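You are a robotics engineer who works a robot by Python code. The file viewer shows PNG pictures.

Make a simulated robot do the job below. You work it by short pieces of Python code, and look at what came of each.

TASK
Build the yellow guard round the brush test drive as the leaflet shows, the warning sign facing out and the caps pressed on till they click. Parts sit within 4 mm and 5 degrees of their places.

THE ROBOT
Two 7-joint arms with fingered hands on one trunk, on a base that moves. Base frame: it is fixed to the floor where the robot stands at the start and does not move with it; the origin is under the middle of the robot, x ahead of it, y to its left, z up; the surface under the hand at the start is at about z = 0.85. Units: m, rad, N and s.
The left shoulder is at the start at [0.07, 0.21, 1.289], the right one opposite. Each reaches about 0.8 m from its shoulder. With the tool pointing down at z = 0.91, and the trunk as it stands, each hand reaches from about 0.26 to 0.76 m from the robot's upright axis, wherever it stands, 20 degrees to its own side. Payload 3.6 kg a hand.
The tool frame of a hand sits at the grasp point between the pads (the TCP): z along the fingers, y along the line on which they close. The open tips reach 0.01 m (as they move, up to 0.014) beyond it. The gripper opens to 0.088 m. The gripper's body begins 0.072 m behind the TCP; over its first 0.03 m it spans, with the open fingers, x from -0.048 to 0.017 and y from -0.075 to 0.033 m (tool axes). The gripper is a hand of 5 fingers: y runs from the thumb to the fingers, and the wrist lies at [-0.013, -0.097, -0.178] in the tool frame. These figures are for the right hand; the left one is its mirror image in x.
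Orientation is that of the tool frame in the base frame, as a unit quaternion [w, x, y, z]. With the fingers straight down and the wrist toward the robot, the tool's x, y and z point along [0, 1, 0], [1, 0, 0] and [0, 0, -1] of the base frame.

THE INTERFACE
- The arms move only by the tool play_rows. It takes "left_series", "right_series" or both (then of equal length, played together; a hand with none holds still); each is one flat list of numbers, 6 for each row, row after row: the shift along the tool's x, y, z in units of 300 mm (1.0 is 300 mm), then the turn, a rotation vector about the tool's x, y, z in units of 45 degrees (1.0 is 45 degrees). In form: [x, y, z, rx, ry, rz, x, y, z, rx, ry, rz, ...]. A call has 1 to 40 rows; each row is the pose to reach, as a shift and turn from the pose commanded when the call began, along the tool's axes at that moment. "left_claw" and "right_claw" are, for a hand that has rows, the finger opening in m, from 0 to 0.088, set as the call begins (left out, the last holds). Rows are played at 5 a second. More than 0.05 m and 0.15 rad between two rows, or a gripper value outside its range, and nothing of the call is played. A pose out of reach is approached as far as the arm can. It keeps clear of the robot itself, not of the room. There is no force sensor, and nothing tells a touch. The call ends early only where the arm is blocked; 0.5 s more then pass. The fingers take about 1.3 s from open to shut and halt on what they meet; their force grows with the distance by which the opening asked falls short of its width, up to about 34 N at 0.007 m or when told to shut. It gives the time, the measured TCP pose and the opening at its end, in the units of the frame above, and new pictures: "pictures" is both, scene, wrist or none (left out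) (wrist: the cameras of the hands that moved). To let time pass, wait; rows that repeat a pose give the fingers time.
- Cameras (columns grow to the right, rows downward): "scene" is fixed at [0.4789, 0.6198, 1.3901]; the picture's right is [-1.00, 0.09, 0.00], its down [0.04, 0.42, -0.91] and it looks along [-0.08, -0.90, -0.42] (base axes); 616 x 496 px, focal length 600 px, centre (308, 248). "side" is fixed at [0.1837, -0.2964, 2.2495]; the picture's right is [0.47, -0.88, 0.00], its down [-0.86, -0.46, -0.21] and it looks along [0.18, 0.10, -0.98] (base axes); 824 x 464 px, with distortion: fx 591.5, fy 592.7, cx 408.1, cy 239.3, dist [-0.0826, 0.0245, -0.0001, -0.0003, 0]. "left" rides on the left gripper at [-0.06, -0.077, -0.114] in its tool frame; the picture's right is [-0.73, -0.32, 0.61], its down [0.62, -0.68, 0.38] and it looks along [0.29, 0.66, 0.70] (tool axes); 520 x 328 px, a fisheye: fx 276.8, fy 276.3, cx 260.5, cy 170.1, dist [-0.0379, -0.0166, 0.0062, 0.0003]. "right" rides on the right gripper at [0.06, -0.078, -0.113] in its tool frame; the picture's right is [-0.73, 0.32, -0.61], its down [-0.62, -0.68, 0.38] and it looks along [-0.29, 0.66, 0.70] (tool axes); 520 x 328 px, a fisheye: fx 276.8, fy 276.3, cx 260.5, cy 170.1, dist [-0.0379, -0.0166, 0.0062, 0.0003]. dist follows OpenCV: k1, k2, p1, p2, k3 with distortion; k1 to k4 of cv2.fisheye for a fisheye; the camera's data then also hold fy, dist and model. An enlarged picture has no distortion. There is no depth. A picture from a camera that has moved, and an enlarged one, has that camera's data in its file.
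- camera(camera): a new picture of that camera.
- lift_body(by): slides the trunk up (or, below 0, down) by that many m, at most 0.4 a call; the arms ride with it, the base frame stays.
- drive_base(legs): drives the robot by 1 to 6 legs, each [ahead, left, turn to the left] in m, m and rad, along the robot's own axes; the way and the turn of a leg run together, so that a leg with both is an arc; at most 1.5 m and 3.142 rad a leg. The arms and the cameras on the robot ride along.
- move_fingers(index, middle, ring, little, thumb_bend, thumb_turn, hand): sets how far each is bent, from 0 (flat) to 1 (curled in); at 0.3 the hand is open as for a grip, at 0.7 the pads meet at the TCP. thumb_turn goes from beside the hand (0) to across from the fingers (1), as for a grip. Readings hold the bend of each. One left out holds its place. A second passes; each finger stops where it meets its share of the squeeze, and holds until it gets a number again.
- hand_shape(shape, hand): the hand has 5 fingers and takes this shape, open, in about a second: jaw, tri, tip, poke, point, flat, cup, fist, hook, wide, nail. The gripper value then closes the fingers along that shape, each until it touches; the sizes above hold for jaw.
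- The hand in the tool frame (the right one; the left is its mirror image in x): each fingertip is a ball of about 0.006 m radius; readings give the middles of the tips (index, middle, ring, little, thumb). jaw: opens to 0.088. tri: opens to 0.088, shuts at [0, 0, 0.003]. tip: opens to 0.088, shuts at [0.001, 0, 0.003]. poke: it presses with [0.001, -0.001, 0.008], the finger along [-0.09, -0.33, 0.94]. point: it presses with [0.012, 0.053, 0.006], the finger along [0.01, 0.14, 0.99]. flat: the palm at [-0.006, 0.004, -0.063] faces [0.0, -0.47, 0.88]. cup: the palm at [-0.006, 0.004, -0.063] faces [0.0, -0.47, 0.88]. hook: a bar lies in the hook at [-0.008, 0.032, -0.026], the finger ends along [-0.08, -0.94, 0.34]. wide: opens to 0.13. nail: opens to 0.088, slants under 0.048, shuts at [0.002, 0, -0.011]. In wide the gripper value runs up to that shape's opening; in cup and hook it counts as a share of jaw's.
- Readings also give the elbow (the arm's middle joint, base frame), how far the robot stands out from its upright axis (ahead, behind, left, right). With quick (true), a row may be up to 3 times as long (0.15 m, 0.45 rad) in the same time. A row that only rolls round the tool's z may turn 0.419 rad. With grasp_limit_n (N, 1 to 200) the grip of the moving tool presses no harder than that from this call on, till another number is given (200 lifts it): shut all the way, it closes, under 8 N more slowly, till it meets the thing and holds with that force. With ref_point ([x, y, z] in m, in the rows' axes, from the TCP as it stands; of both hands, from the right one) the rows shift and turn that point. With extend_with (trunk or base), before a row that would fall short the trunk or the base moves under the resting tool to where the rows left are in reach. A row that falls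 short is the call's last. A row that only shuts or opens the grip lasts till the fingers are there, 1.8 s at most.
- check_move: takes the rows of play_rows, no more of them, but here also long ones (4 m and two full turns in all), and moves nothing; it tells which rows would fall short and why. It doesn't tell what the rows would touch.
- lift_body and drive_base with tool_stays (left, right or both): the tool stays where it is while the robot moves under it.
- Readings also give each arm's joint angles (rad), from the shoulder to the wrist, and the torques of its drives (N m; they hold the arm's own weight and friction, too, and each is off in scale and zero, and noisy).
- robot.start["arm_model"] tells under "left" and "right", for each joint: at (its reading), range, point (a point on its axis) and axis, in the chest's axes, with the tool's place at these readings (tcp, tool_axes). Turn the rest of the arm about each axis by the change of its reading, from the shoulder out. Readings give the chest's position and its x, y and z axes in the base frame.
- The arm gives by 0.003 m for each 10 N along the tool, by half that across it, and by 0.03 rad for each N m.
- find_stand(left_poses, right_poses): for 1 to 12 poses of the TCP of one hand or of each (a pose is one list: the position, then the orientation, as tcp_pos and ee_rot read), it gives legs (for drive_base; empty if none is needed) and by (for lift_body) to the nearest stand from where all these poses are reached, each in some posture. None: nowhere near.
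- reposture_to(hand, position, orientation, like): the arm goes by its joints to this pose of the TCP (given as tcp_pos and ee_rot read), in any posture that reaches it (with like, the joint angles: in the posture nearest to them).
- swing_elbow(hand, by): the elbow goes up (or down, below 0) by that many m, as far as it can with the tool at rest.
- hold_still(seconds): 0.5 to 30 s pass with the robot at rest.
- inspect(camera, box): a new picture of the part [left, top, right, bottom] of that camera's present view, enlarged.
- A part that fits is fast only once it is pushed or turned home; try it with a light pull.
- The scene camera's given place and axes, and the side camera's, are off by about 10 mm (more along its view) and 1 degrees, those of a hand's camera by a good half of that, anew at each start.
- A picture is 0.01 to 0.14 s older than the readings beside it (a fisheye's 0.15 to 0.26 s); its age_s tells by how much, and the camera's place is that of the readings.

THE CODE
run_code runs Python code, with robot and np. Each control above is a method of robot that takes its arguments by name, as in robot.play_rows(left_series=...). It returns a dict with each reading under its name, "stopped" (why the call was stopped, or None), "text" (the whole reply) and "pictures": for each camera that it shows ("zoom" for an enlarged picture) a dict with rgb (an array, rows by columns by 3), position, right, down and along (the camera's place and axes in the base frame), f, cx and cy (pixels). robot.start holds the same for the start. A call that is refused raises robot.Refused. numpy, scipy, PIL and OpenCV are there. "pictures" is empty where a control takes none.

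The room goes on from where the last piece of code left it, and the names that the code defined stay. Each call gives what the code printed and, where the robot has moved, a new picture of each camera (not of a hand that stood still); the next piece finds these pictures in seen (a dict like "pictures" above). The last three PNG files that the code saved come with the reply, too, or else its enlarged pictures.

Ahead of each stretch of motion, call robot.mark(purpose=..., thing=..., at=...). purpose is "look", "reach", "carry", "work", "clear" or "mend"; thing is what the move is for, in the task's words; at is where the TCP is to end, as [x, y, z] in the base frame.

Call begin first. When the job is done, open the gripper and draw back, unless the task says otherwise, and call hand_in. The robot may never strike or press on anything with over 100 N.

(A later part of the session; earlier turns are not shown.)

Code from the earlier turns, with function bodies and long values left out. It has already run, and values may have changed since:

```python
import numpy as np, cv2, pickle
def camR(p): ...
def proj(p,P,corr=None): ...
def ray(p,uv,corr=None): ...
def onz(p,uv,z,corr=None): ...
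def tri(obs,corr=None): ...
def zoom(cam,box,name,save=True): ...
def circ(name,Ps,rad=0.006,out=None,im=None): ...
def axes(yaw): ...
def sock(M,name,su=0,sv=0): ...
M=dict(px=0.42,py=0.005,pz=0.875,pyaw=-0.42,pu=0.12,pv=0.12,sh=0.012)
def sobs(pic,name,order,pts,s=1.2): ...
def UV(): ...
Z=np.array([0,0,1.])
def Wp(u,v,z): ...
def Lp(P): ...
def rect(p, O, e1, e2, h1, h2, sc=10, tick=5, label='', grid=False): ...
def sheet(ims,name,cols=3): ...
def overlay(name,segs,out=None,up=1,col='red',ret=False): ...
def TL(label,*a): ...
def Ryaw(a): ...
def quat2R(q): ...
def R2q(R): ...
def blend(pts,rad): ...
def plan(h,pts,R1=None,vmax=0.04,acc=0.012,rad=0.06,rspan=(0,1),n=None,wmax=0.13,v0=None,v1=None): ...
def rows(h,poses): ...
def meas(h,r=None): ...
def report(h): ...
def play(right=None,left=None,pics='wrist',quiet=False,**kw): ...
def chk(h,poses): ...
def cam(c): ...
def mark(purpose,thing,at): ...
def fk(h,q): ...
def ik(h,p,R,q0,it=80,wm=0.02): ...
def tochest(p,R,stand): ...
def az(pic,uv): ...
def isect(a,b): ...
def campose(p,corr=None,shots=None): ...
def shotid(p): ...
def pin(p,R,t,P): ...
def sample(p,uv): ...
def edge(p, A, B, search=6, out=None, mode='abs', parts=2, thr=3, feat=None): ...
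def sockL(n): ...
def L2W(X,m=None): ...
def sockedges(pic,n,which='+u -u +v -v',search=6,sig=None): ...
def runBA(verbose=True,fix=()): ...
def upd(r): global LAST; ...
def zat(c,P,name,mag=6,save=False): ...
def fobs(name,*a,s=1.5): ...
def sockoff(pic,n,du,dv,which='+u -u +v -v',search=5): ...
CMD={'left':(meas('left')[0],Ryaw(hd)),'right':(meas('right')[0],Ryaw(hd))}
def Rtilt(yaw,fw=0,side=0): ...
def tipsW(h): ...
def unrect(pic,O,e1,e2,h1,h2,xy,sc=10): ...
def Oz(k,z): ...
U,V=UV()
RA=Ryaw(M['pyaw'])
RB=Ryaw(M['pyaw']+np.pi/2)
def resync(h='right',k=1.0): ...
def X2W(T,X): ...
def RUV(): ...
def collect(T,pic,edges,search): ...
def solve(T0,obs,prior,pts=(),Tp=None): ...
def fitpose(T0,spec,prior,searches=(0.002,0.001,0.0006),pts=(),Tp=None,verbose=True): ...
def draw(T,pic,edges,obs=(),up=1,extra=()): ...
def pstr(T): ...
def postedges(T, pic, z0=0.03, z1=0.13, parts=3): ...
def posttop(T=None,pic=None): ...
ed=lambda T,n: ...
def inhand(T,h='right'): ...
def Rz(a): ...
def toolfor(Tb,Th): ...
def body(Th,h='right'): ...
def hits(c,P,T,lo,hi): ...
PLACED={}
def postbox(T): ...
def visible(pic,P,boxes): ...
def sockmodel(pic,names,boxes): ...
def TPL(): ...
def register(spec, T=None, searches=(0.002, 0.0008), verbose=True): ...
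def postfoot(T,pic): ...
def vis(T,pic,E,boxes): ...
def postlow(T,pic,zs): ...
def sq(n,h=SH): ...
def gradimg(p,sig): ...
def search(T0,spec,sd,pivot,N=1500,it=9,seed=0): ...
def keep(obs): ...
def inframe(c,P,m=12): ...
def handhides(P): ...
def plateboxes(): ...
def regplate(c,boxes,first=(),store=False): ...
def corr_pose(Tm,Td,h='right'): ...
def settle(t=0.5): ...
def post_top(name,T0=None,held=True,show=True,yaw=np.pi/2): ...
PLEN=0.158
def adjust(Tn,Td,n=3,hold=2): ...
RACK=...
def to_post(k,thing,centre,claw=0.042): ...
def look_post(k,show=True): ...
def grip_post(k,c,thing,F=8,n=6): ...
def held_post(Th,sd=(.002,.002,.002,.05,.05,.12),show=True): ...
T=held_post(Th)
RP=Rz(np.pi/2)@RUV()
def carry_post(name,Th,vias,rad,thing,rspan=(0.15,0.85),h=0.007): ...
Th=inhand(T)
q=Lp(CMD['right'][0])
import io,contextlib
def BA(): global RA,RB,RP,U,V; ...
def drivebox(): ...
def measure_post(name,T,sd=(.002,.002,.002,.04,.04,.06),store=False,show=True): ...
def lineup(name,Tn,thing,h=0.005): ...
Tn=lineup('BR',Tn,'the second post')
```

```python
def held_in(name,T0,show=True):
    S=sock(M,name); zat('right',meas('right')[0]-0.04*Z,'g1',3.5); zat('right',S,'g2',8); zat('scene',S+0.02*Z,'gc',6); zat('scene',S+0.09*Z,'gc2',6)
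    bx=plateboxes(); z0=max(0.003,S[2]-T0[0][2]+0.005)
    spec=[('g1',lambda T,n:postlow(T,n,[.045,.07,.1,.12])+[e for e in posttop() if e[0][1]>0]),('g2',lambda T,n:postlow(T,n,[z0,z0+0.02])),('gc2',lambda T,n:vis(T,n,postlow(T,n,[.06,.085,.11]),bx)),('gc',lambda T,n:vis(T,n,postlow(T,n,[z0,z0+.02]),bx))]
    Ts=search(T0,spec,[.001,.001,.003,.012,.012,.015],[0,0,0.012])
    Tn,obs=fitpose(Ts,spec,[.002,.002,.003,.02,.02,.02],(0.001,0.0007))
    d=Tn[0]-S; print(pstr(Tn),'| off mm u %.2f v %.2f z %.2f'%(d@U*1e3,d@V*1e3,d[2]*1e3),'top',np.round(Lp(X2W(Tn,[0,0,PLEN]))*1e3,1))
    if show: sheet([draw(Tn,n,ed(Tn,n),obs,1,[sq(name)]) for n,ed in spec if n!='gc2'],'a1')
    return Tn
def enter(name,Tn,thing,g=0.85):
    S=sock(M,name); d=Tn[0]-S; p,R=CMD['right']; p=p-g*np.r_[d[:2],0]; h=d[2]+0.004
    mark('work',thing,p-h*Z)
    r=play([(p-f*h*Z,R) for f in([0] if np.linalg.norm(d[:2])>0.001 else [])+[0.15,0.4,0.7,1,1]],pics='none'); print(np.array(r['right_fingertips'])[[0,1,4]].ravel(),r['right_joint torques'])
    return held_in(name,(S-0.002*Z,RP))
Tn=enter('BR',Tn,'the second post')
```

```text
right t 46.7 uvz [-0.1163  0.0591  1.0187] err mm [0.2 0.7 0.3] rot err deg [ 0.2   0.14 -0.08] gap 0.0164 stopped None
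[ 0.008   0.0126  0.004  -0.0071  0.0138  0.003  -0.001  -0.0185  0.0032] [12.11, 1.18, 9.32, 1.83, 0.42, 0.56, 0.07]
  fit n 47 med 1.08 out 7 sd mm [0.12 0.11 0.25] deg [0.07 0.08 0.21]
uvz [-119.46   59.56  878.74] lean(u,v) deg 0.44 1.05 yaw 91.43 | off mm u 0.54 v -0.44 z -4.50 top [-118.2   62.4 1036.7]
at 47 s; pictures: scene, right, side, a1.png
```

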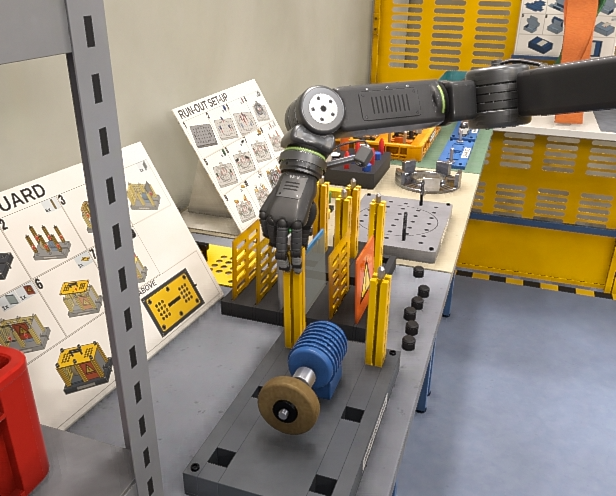

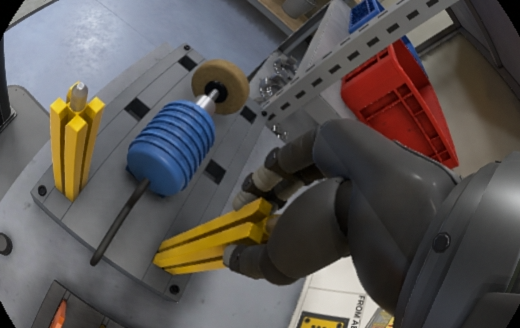

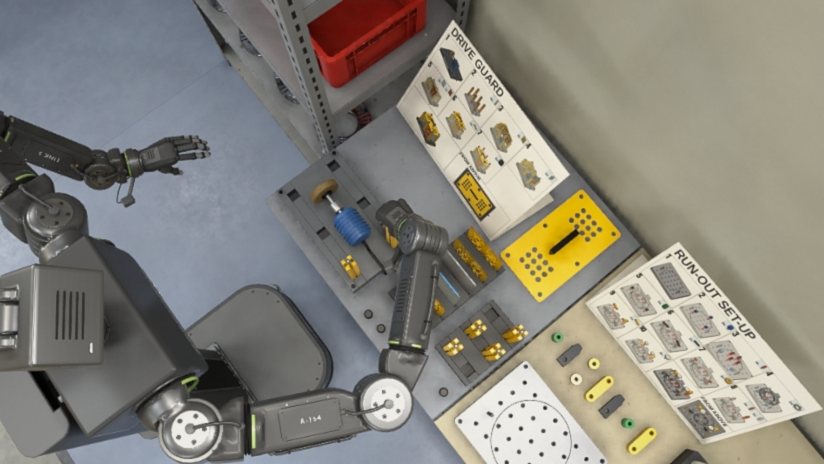

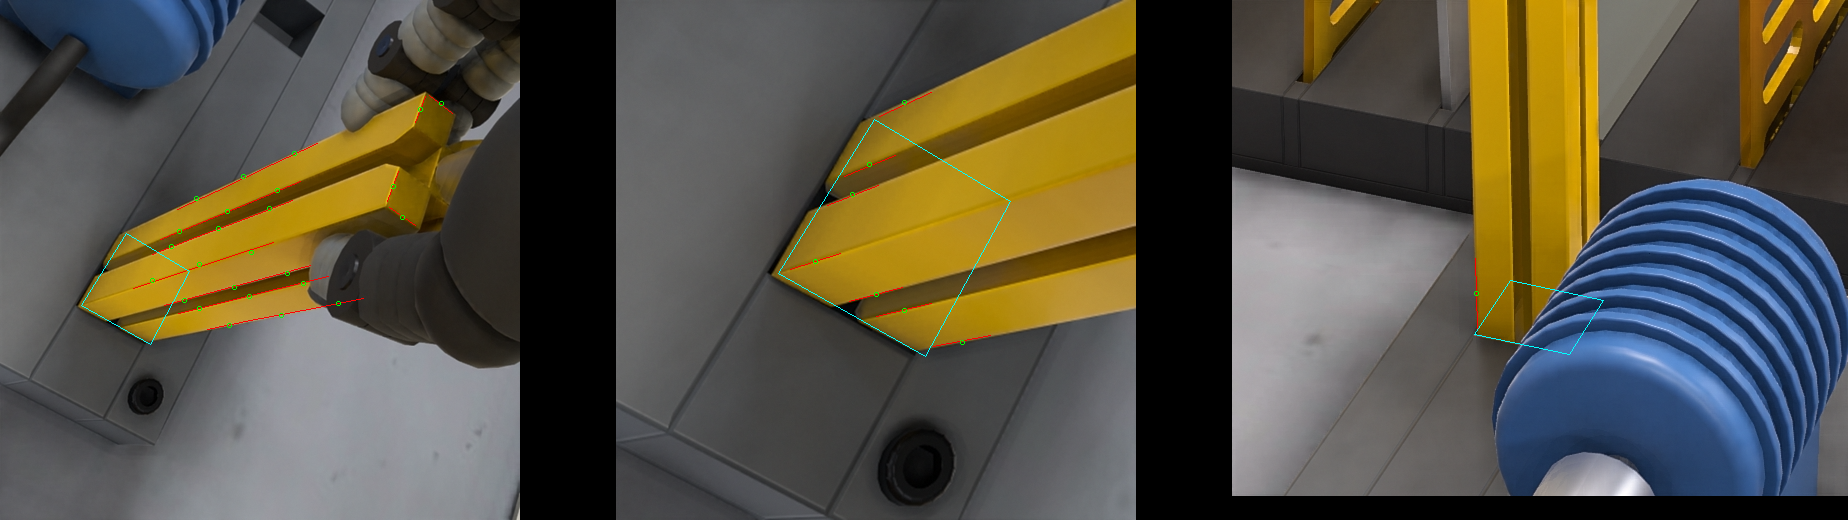

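```python
def seat(name,Tn,thing,over=0.003):
    S=sock(M,name); p,R=CMD['right']; top=X2W(Tn,[0,0,0.135])-S; h=(Tn[0]-S)[2]+0.026+over; dxy=-0.7*np.r_[top[:2],0]
    mark('work',thing,p+dxy-h*Z)
    r=play([(p+min(1,f*2)*dxy-f*h*Z,R) for f in(0.15,0.38,0.62,0.82,0.95,1,1)],pics='none'); print(np.array(r['right_fingertips'])[[0,1,4]].ravel(),r['right_joint torques'])
    return held_in(name,(S-0.0255*Z,RP))
Tn=seat('BR',Tn,'the second post')
```

```text
right t 48.1 uvz [-0.1174  0.0558  0.9963] err mm [ 0.2 -1.2  2.4] rot err deg [ 0.08  0.17 -0.08] gap 0.0176 stopped None
[ 0.0071  0.013   0.0036 -0.0073  0.0144  0.0027  0.     -0.0173  0.0029] [10.87, 1.41, 7.77, 0.96, 0.16, 0.32, -0.04]
  fit n 43 med 0.4 out 3 sd mm [0.15 0.14 0.23] deg [0.09 0.1  0.16]
uvz [-120.53   59.82  856.33] lean(u,v) deg 0.13 0.32 yaw 89.99 | off mm u -0.53 v -0.18 z -26.91 top [-120.2   60.7 1014.3]
at 48 s; pictures: scene, right, side, a1.png
```

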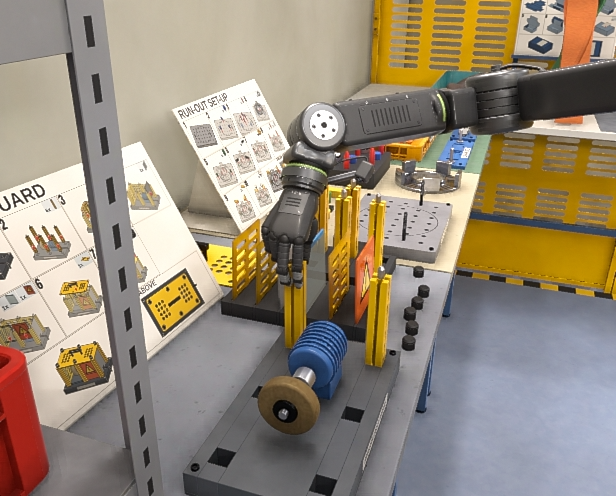

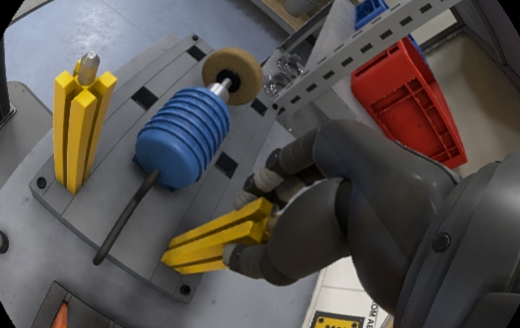

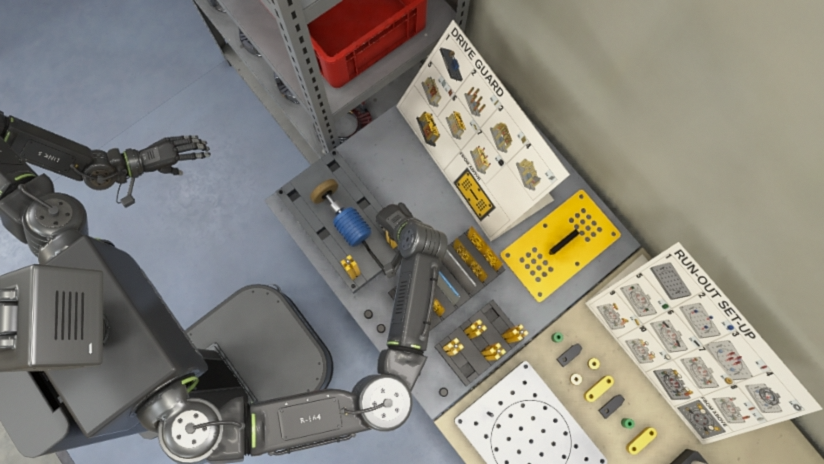

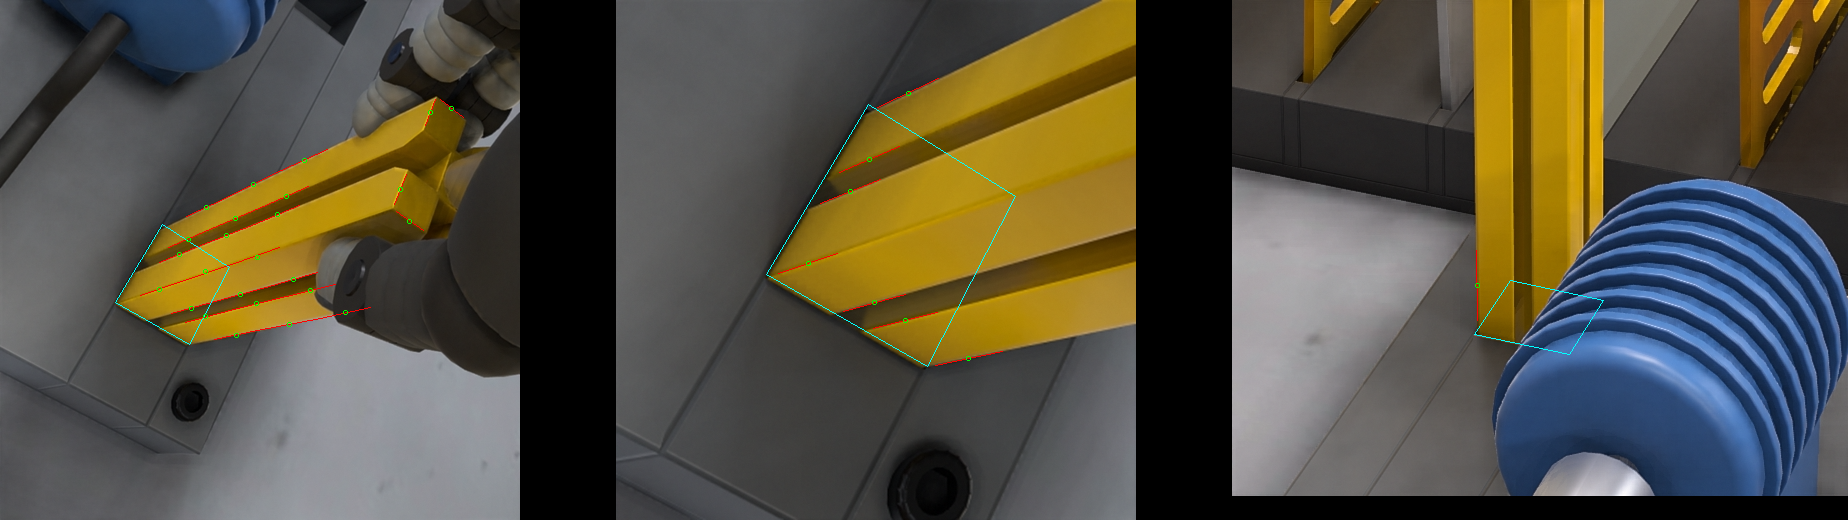

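```python
p,R=CMD['right']; mark('work','the second post',p+0.006*Z)
r=play([(p+d*Z,R) for d in(0.003,0.006,0.006,0.006)],pics='none'); print(np.array(r['right_fingertips'])[[0,1,4]].ravel(),r['right_joint torques'])
Tn=held_in('BR',Tn)
```

```text
right t 49.0 uvz [-0.1166  0.0567  0.9992] err mm [ 1.  -0.2 -0.7] rot err deg [0.42 0.1  0.03] gap 0.0177 stopped None
[ 0.0071  0.013   0.0036 -0.0073  0.0144  0.0027  0.     -0.0173  0.0029] [12.69, 0.96, 9.54, 1.18, 0.5, 0.44, 0.04]
  fit n 48 med 0.52 out 4 sd mm [0.13 0.1  0.22] deg [0.07 0.09 0.17]
uvz [-119.5    59.22  861.97] lean(u,v) deg 0.12 0.47 yaw 89.85 | off mm u 0.50 v -0.78 z -21.27 top [-119.2   60.5 1020. ]
at 49 s; pictures: scene, right, side, a1.png
```

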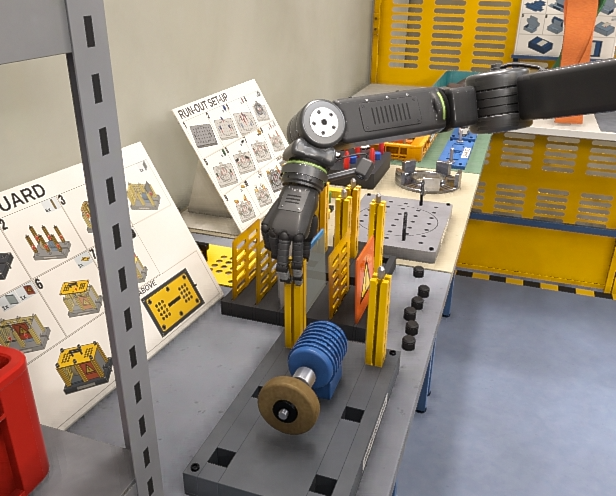

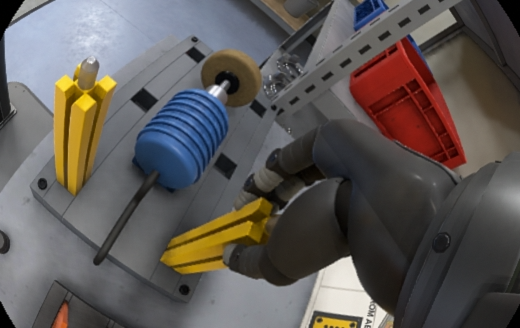

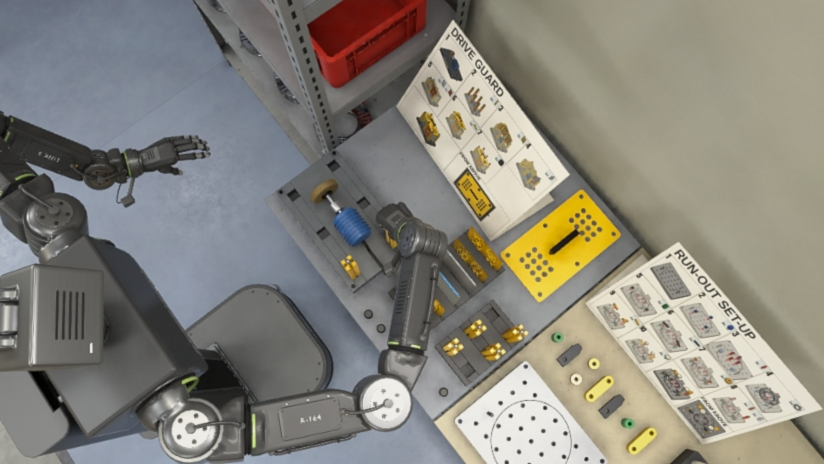

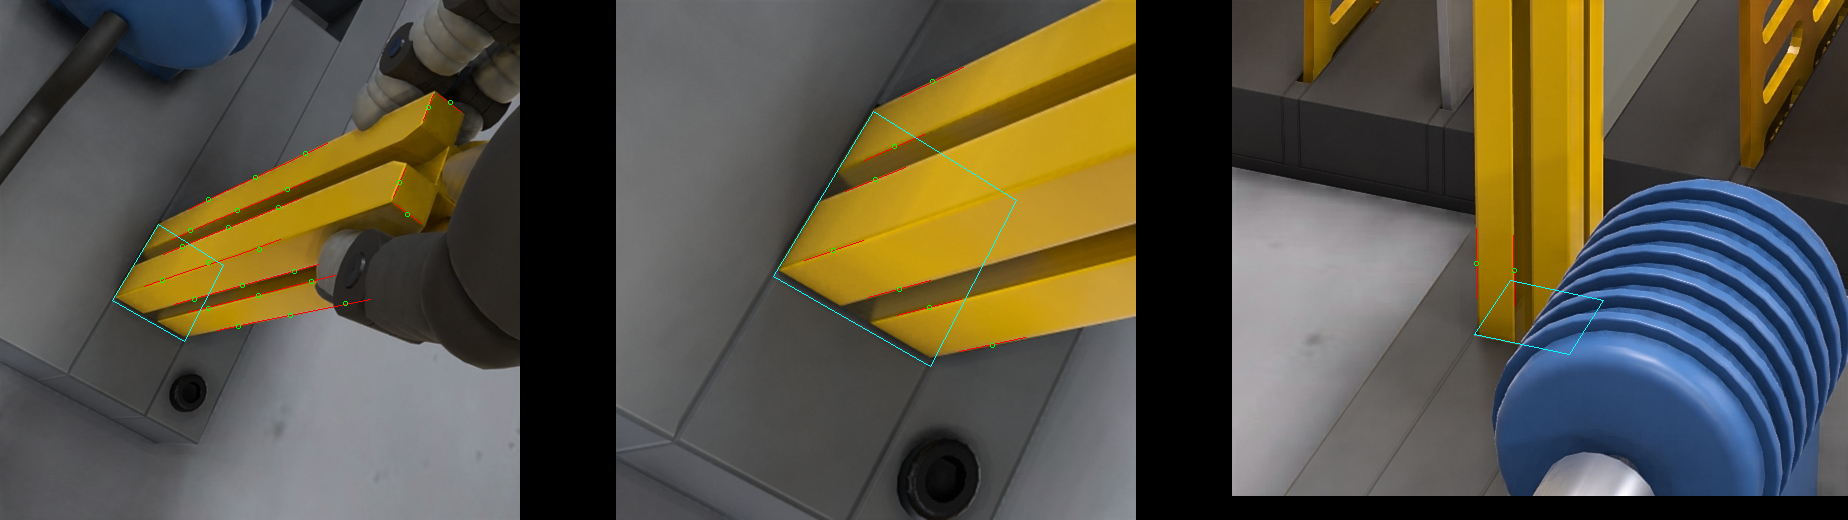

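```python
p,R=CMD['right']; mark('work','the second post',p-0.010*Z)
r=play([(p-d*Z,R) for d in(0.003,0.006,0.008,0.010,0.010,0.010)],pics='none'); print(np.array(r['right_fingertips'])[[0,1,4]].ravel(),r['right_joint torques'])
r=settle(); report('right'); print(r['right_joint torques'])
Tn=held_in('BR',(sock(M,'BR')-0.0255*Z,RP))
zat('scene',sock(M,'BR')+0.13*Z,'a2',6,True)
```

```text
right t 50.3 uvz [-0.1166  0.0567  0.9947] err mm [ 1.  -0.2  4.8] rot err deg [ 0.2   0.14 -0.08] gap 0.0183 stopped None
[ 0.0071  0.013   0.0036 -0.0073  0.0144  0.0027  0.0002 -0.0185  0.0012] [8.99, 0.62, 5.3, 0.04, -0.11, 0.14, -0.03]
right t 50.8 uvz [-0.1166  0.0567  0.9945] err mm [ 1.  -0.2  4.6] rot err deg [ 0.2   0.14 -0.08] gap 0.0183 stopped None
[9.43, 0.98, 5.42, 0.58, -0.09, 0.18, -0.05]
  fit n 46 med 0.5 out 4 sd mm [0.18 0.15 0.25] deg [0.1  0.12 0.17]
uvz [-120.25   59.92  858.08] lean(u,v) deg 0.14 0.11 yaw 89.90 | off mm u -0.25 v -0.08 z -25.16 top [-119.9   60.2 1016.1]
at 51 s; pictures: scene, right, side, a1.png, a2.png
```

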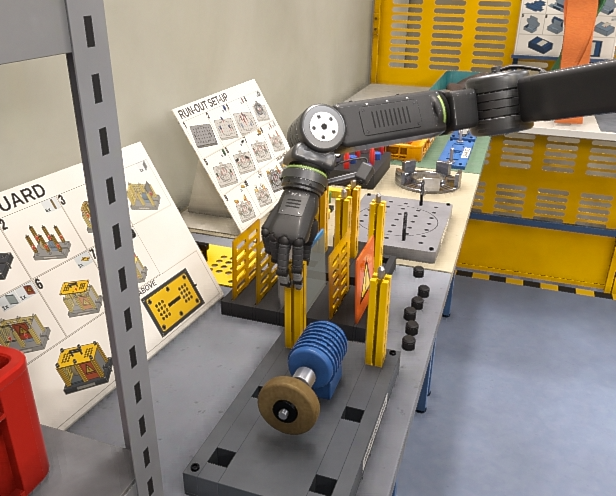

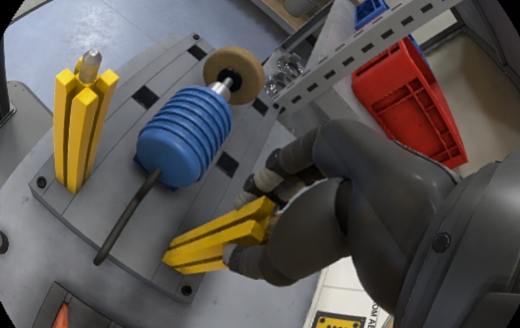

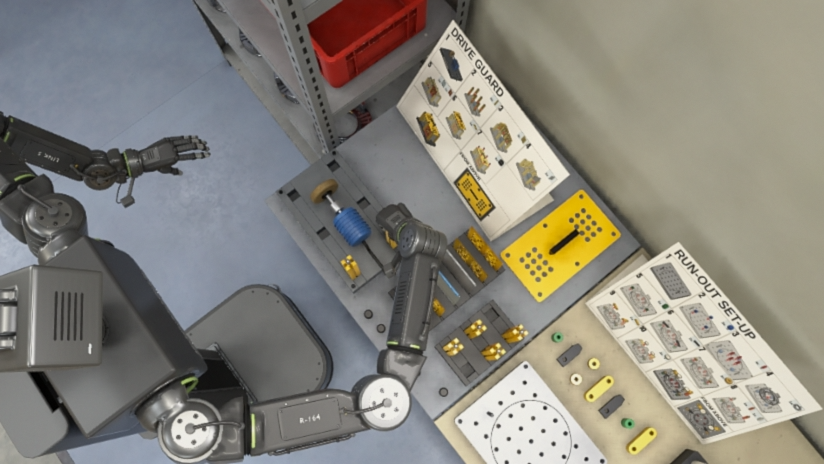

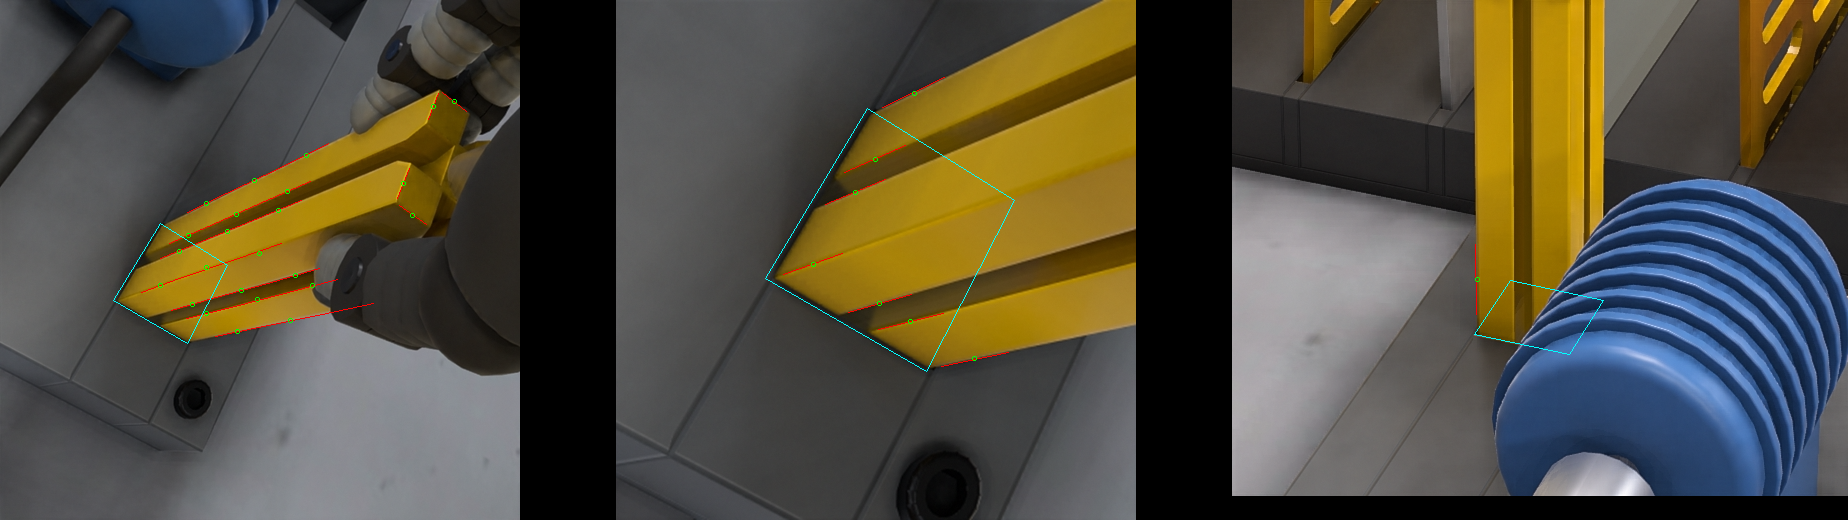

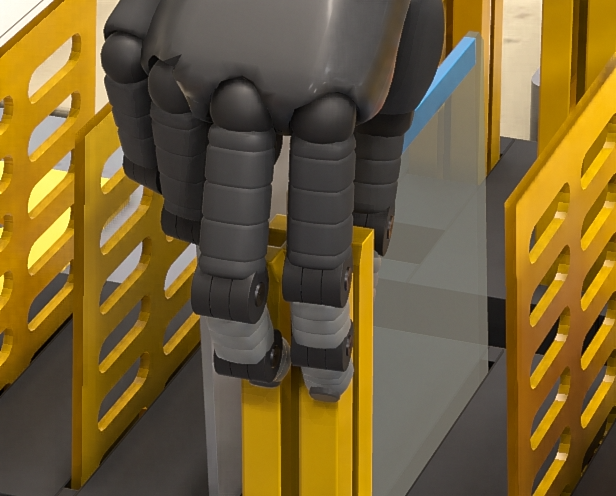

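```python
p,R=CMD['right']; mark('work','the second post',p+0.008*Z)
r=play([(p+d*Z,R) for d in(0.004,0.008,0.008,0.008,0.008)],pics='none'); print(np.array(r['right_fingertips'])[[0,1,4]].ravel(),r['right_joint torques'])
Tn=held_in('BR',Tn)
zat('scene',sock(M,'BR')+0.13*Z,'a2',6,True)
```

```text
right t 51.9 uvz [-0.1178  0.056   0.9983] err mm [-0.1 -0.9  0.4] rot err deg [ 0.17  0.03 -0.08] gap 0.0179 stopped None
[ 0.0071  0.013   0.0036 -0.0073  0.0144  0.0027  0.0002 -0.0185  0.0012] [12.33, 0.66, 9.35, 1.17, 0.51, 0.37, -0.04]
  fit n 43 med 0.4 out 3 sd mm [0.15 0.13 0.24] deg [0.08 0.1  0.16]
uvz [-118.23   58.74  859.14] lean(u,v) deg -0.09 0.32 yaw 89.84 | off mm u 1.77 v -1.26 z -24.10 top [-118.5   59.6 1017.1]
at 52 s; pictures: scene, right, side, a1.png, a2.png
```

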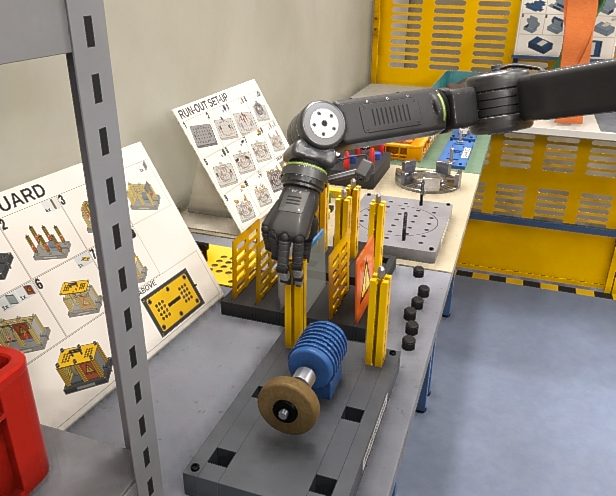

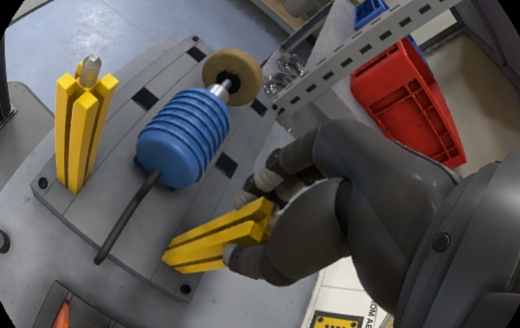

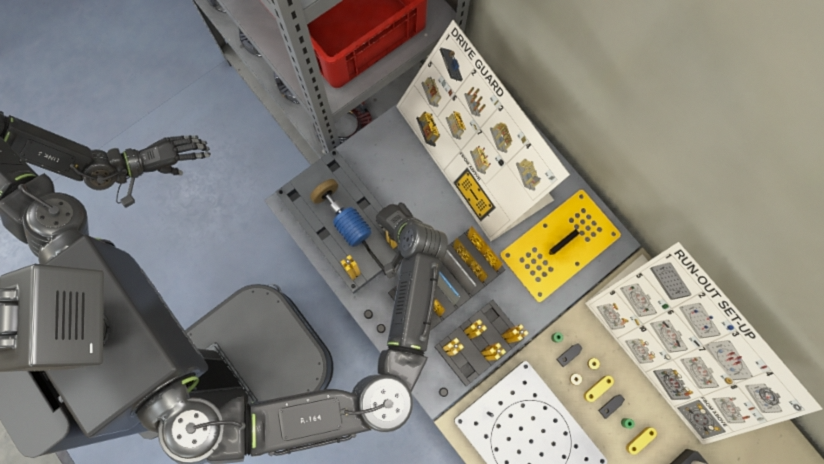

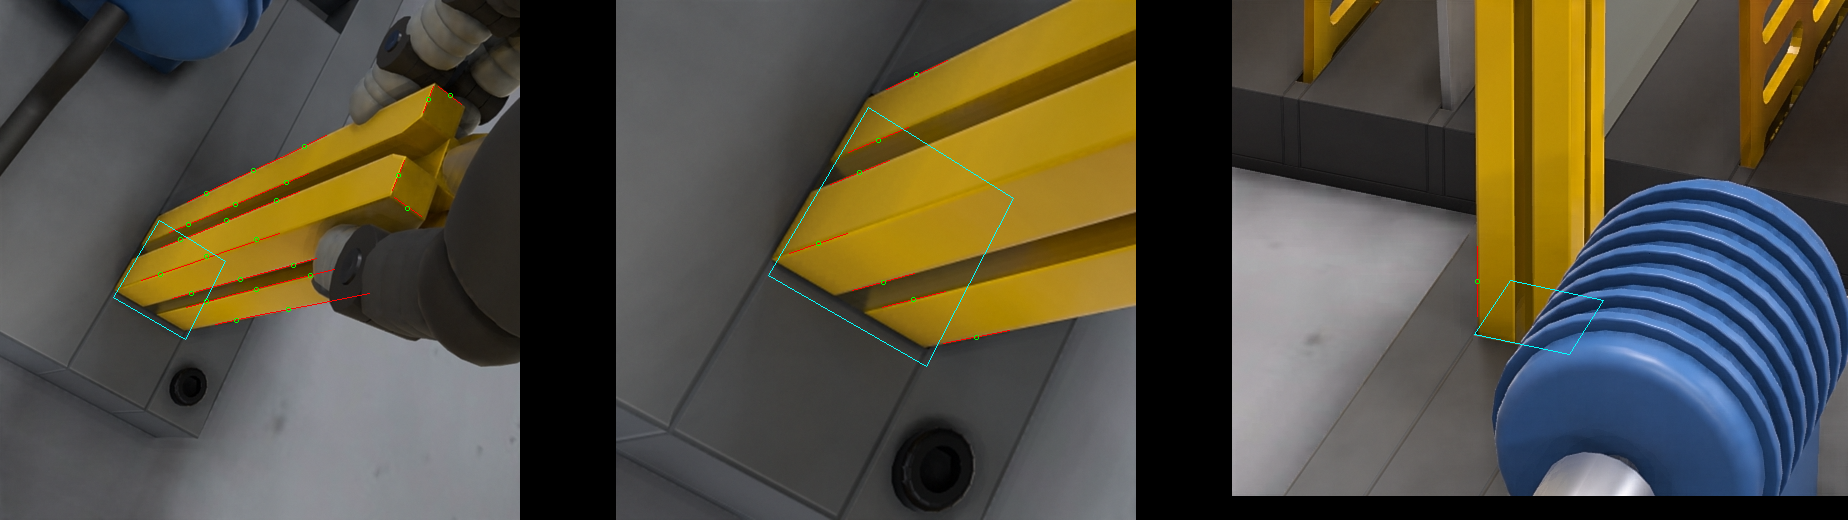

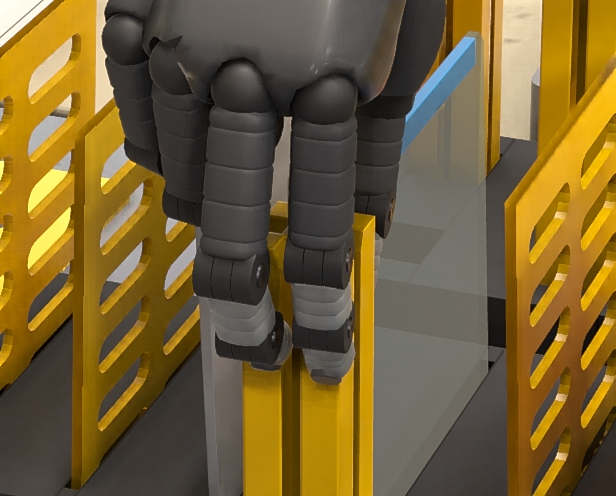

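```python
p,R=CMD['right']; mark('work','the second post',p-0.014*Z)
r=play([(p-d*Z,R) for d in(0.002,0.004,0.007,0.010,0.0125,0.014,0.014,0.014)],pics='none',grasp_limit_n=14,right_claw=0.0); print(np.array(r['right_fingertips'])[[0,1,4]].ravel(),r['right_joint torques'])
zat('scene',sock(M,'BR')+0.13*Z,'a1',6,True); zp=meas('right')[0][2]
p,R=CMD['right']; up=zp-p[2]+0.004; print(up)
mark('work','the second post',p+up*Z)
r=play([(p+f*up*Z,R) for f in(0.4,0.8,1,1,1)],pics='none'); print(np.array(r['right_fingertips'])[[0,1,4]].ravel(),r['right_joint torques'])
zat('scene',sock(M,'BR')+0.13*Z,'a2',6,True)
```

```text
right t 53.7 uvz [-0.1166  0.0562  0.9896] err mm [ 1.  -0.8  5.7] rot err deg [ 0.08  0.17 -0.08] gap 0.0167 stopped None
[ 0.008   0.012   0.0043 -0.0072  0.0127  0.0032 -0.0001 -0.0179  0.0019] [8.96, 1.07, 5.15, -0.02, -0.09, 0.14, -0.1]
0.009691164065124488
right t 54.8 uvz [-0.1194  0.0574  0.9947] err mm [-1.8  0.5  1.1] rot err deg [ 0.35  0.35 -0.19] gap 0.0167 stopped None
[ 0.0086  0.0125  0.004  -0.0072  0.0127  0.0032 -0.0004 -0.0177  0.0019] [12.9, 1.21, 9.42, 1.24, 0.43, 0.33, -0.01]
at 55 s; pictures: scene, right, side, a1.png, a2.png
```

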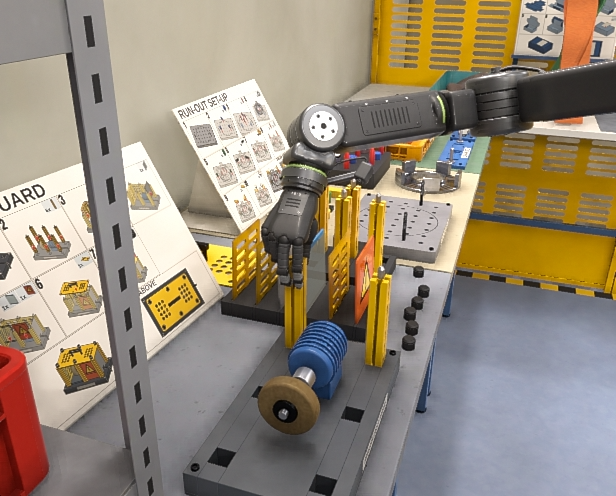

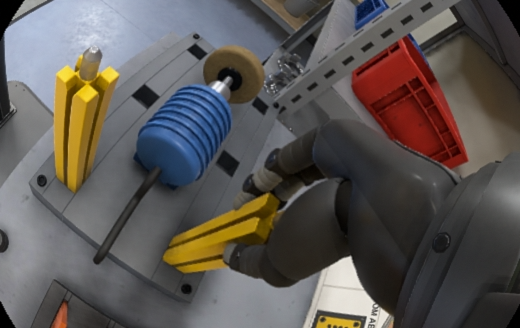

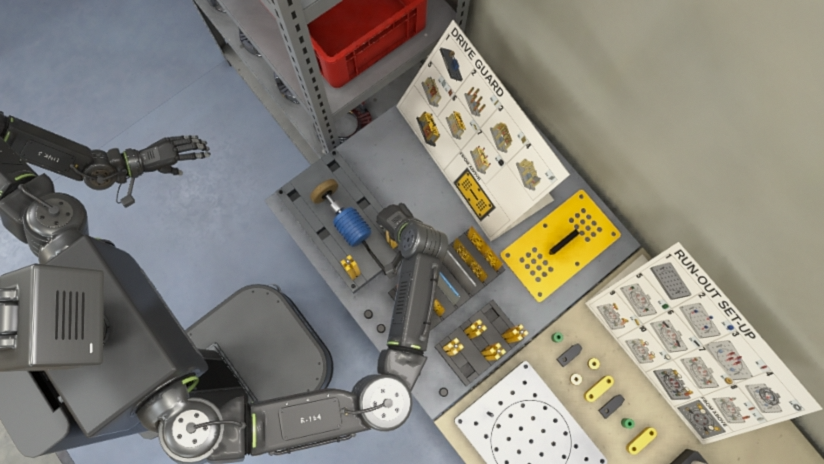

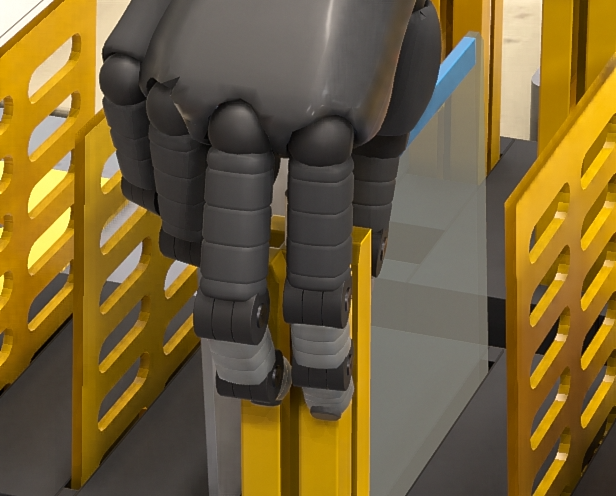

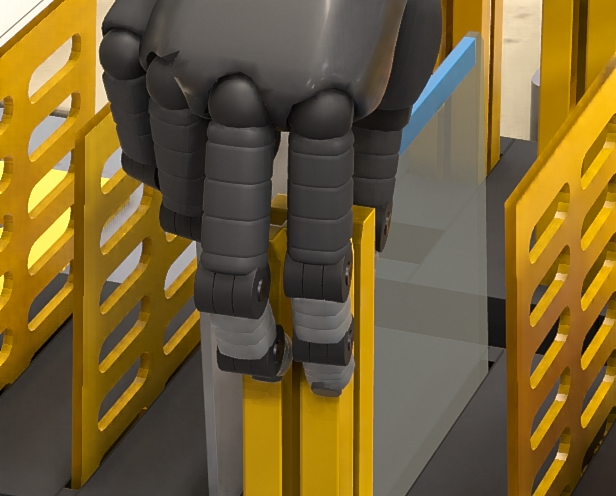

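```python
p,R=CMD['right']; mark('work','the second post',p-0.006*Z)
r=play([(p-d*Z,R) for d in(0.003,0.0055,0.0055)],pics='none')
def release(name,thing,claw=0.046):
    p,R=CMD['right']; p=p+0.001*Z; mark('clear',thing,p)
    r=play([(p,R)]*4,pics='none',right_claw=claw,quiet=True); print('gap',r['right_finger_gap'])
    PLACED[name]=(sock(M,name)-0.0255*Z,RUV())
release('BR','the second post')
XOFF=0.0025; YOFF=0.0025
to_post('12','the third post',sock(M,'BR'),0.046)
T,c=look_post('12')
def check_placed(names):
    ims=[]
    for name in names:
        S=sock(M,name); T0=(S-0.0255*Z,RUV()); zat('scene',S+0.115*Z,'gc2',6); zat('side',S+0.13*Z,'gs',6)
        bx=drivebox()+[postbox(t) for k,t in PLACED.items() if k!=name]
        spec=[('gc2',lambda T,n:vis(T,n,postlow(T,n,[.1,.125,.15])+posttop(),bx)),('gs',lambda T,n:posttop())]
        Ts=search(T0,spec,[.0002,.0002,.001,.01,.01,.01],[0,0,0.012],N=900)
        Tn,obs=fitpose(Ts,spec,[.0003,.0003,.003,.02,.02,.02],(0.001,0.0007),Tp=T0,verbose=False)
        print(name,pstr(Tn),'top',np.round(Lp(X2W(Tn,[0,0,PLEN]))*1e3,1)); ims.append(draw(Tn,'gc2',spec[0][1](Tn,'gc2'),obs))
    sheet(ims,'a2')
check_placed(['FR','BR'])
```

```text
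right t 55.5 uvz [-0.1174  0.0583  0.9895] err mm [0.2 1.3 1.4] rot err deg [ 0.37 -0.13 -0.09] gap 0.0167 stopped None
gap 0.0456
right t 63.7 uvz [-0.4558  0.1347  0.9959] err mm [-0.7  0.2 -0.1] rot err deg [-0.06  0.1   0.02] gap 0.0456 stopped None
  fit n 23 med 0.54 out 1 sd mm [0.31 0.26 0.34] deg [0.11 0.14 0.3 ]
uvz [-456.5   131.64  857.29] lean(u,v) deg 0.08 -0.03 yaw -0.64 post in tool mm [-0.49 -3.14  2.61]
FR uvz [-120.22  -59.99  857.01] lean(u,v) deg 0.27 0.09 yaw 0.03 top [-119.5  -59.8 1015. ]
BR uvz [-120.16   59.76  857.11] lean(u,v) deg 0.09 -0.04 yaw -0.07 top [-119.9   59.6 1015.1]
at 64 s; pictures: scene, right, side, a1.png, a2.png
```

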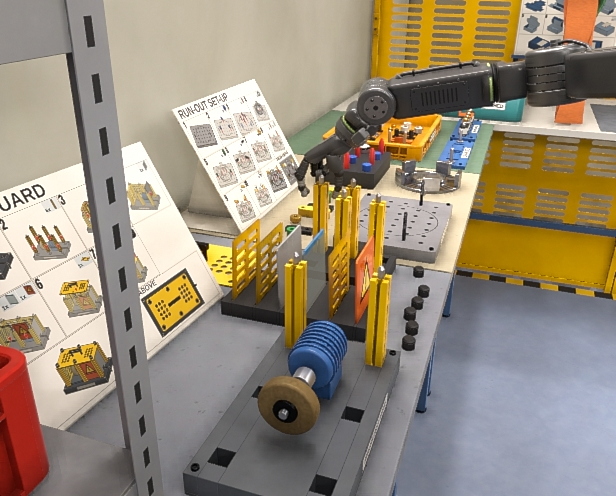

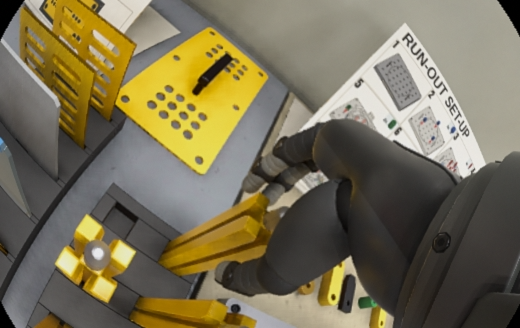

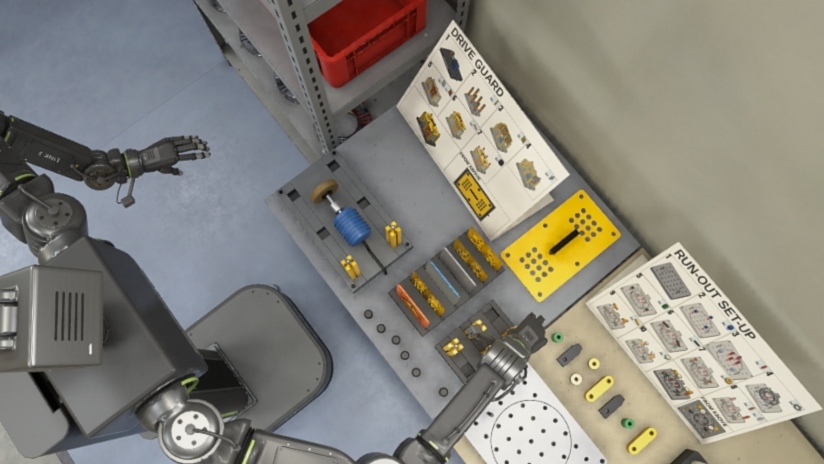

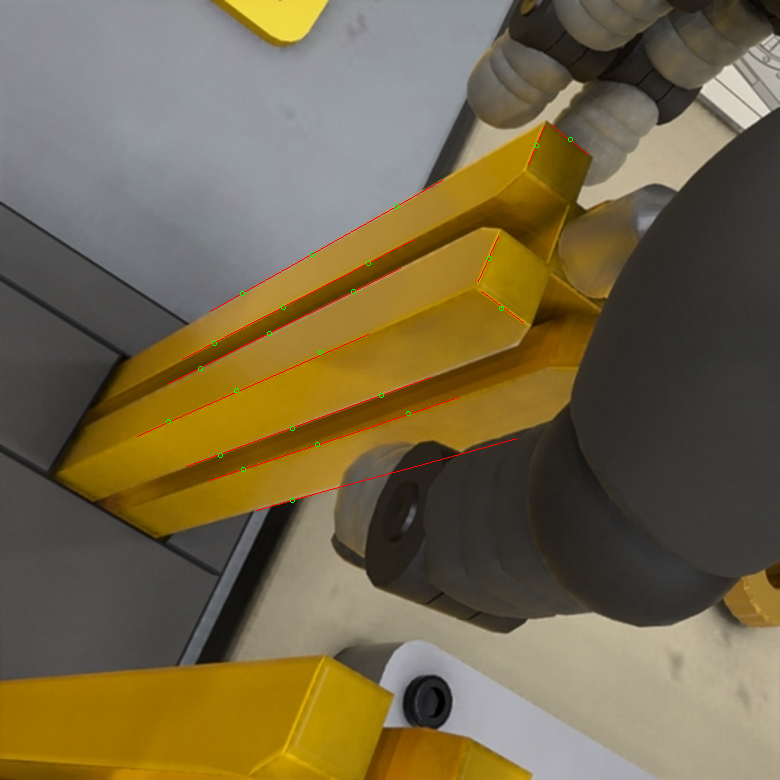

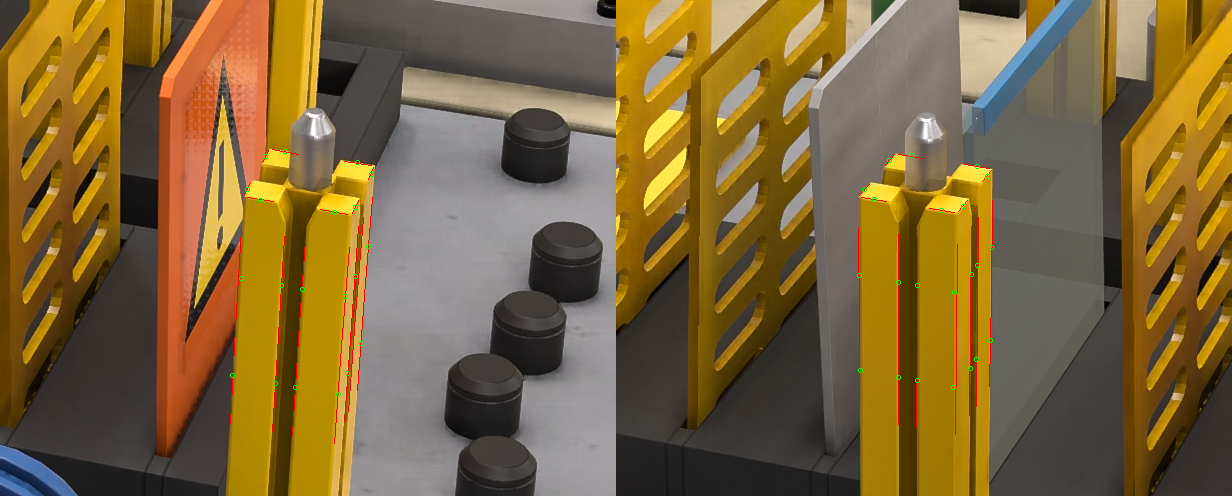

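```python
XOFF=0.003
def grip_lift(k,c,thing,F=7.9):
    p,R=CMD['right']; p=p+R@np.array([c[0]+XOFF,c[1]+YOFF,0])
    mark('reach',thing,p)
    r=play([(p,R)]*7,pics='none',right_claw=0.0,grasp_limit_n=8); print(np.array(r['right_fingertips'])[[0,1,4]].ravel())
    if not 0.013<r['right_finger_gap']<0.025: print('odd gap'); return None
    Th=inhand((Wp(*RACK[k],1.015-PLEN),RUV()))
    p=p+0.05*Z; mark('carry',thing,p)
    ps=plan('right',[p],R,vmax=0.02,acc=0.006)
    r=play(ps+ps[-1:],pics='none'); print(np.array(r['right_fingertips'])[[0,1,4]].ravel())
    T=held_post(Th,(.002,.002,.002,.03,.03,.08)); return T
T=grip_lift('12',c,'the third post')
```

```text
right t 65.7 uvz [-0.4519  0.135   0.9951] err mm [ 0.7  1.2 -0.9] rot err deg [-0.06  0.1   0.02] gap 0.0206 stopped None
[ 0.007   0.0144  0.0026 -0.0075  0.0144  0.0027  0.     -0.0181  0.003 ]
right t 67.4 uvz [-0.4545  0.1354  1.0455] err mm [-1.9  1.6 -0.5] rot err deg [-0.06  0.1   0.02] gap 0.0177 stopped None
[ 0.007   0.011   0.0026 -0.0079  0.0153  0.0029  0.     -0.0156  0.0016]
  fit n 49 med 0.55 out 0 sd mm [0.1  0.07 0.33] deg [0.05 0.1  0.18]
uvz [-453.93  129.56  906.77] lean(u,v) deg -2.63 1.77 yaw -11.17
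tips in post frame [ 10.   14.9 136.2  17.1   1.1 136.7 -14.8   2.9 136.6]
at 67 s; pictures: scene, right, side, a1.png
```

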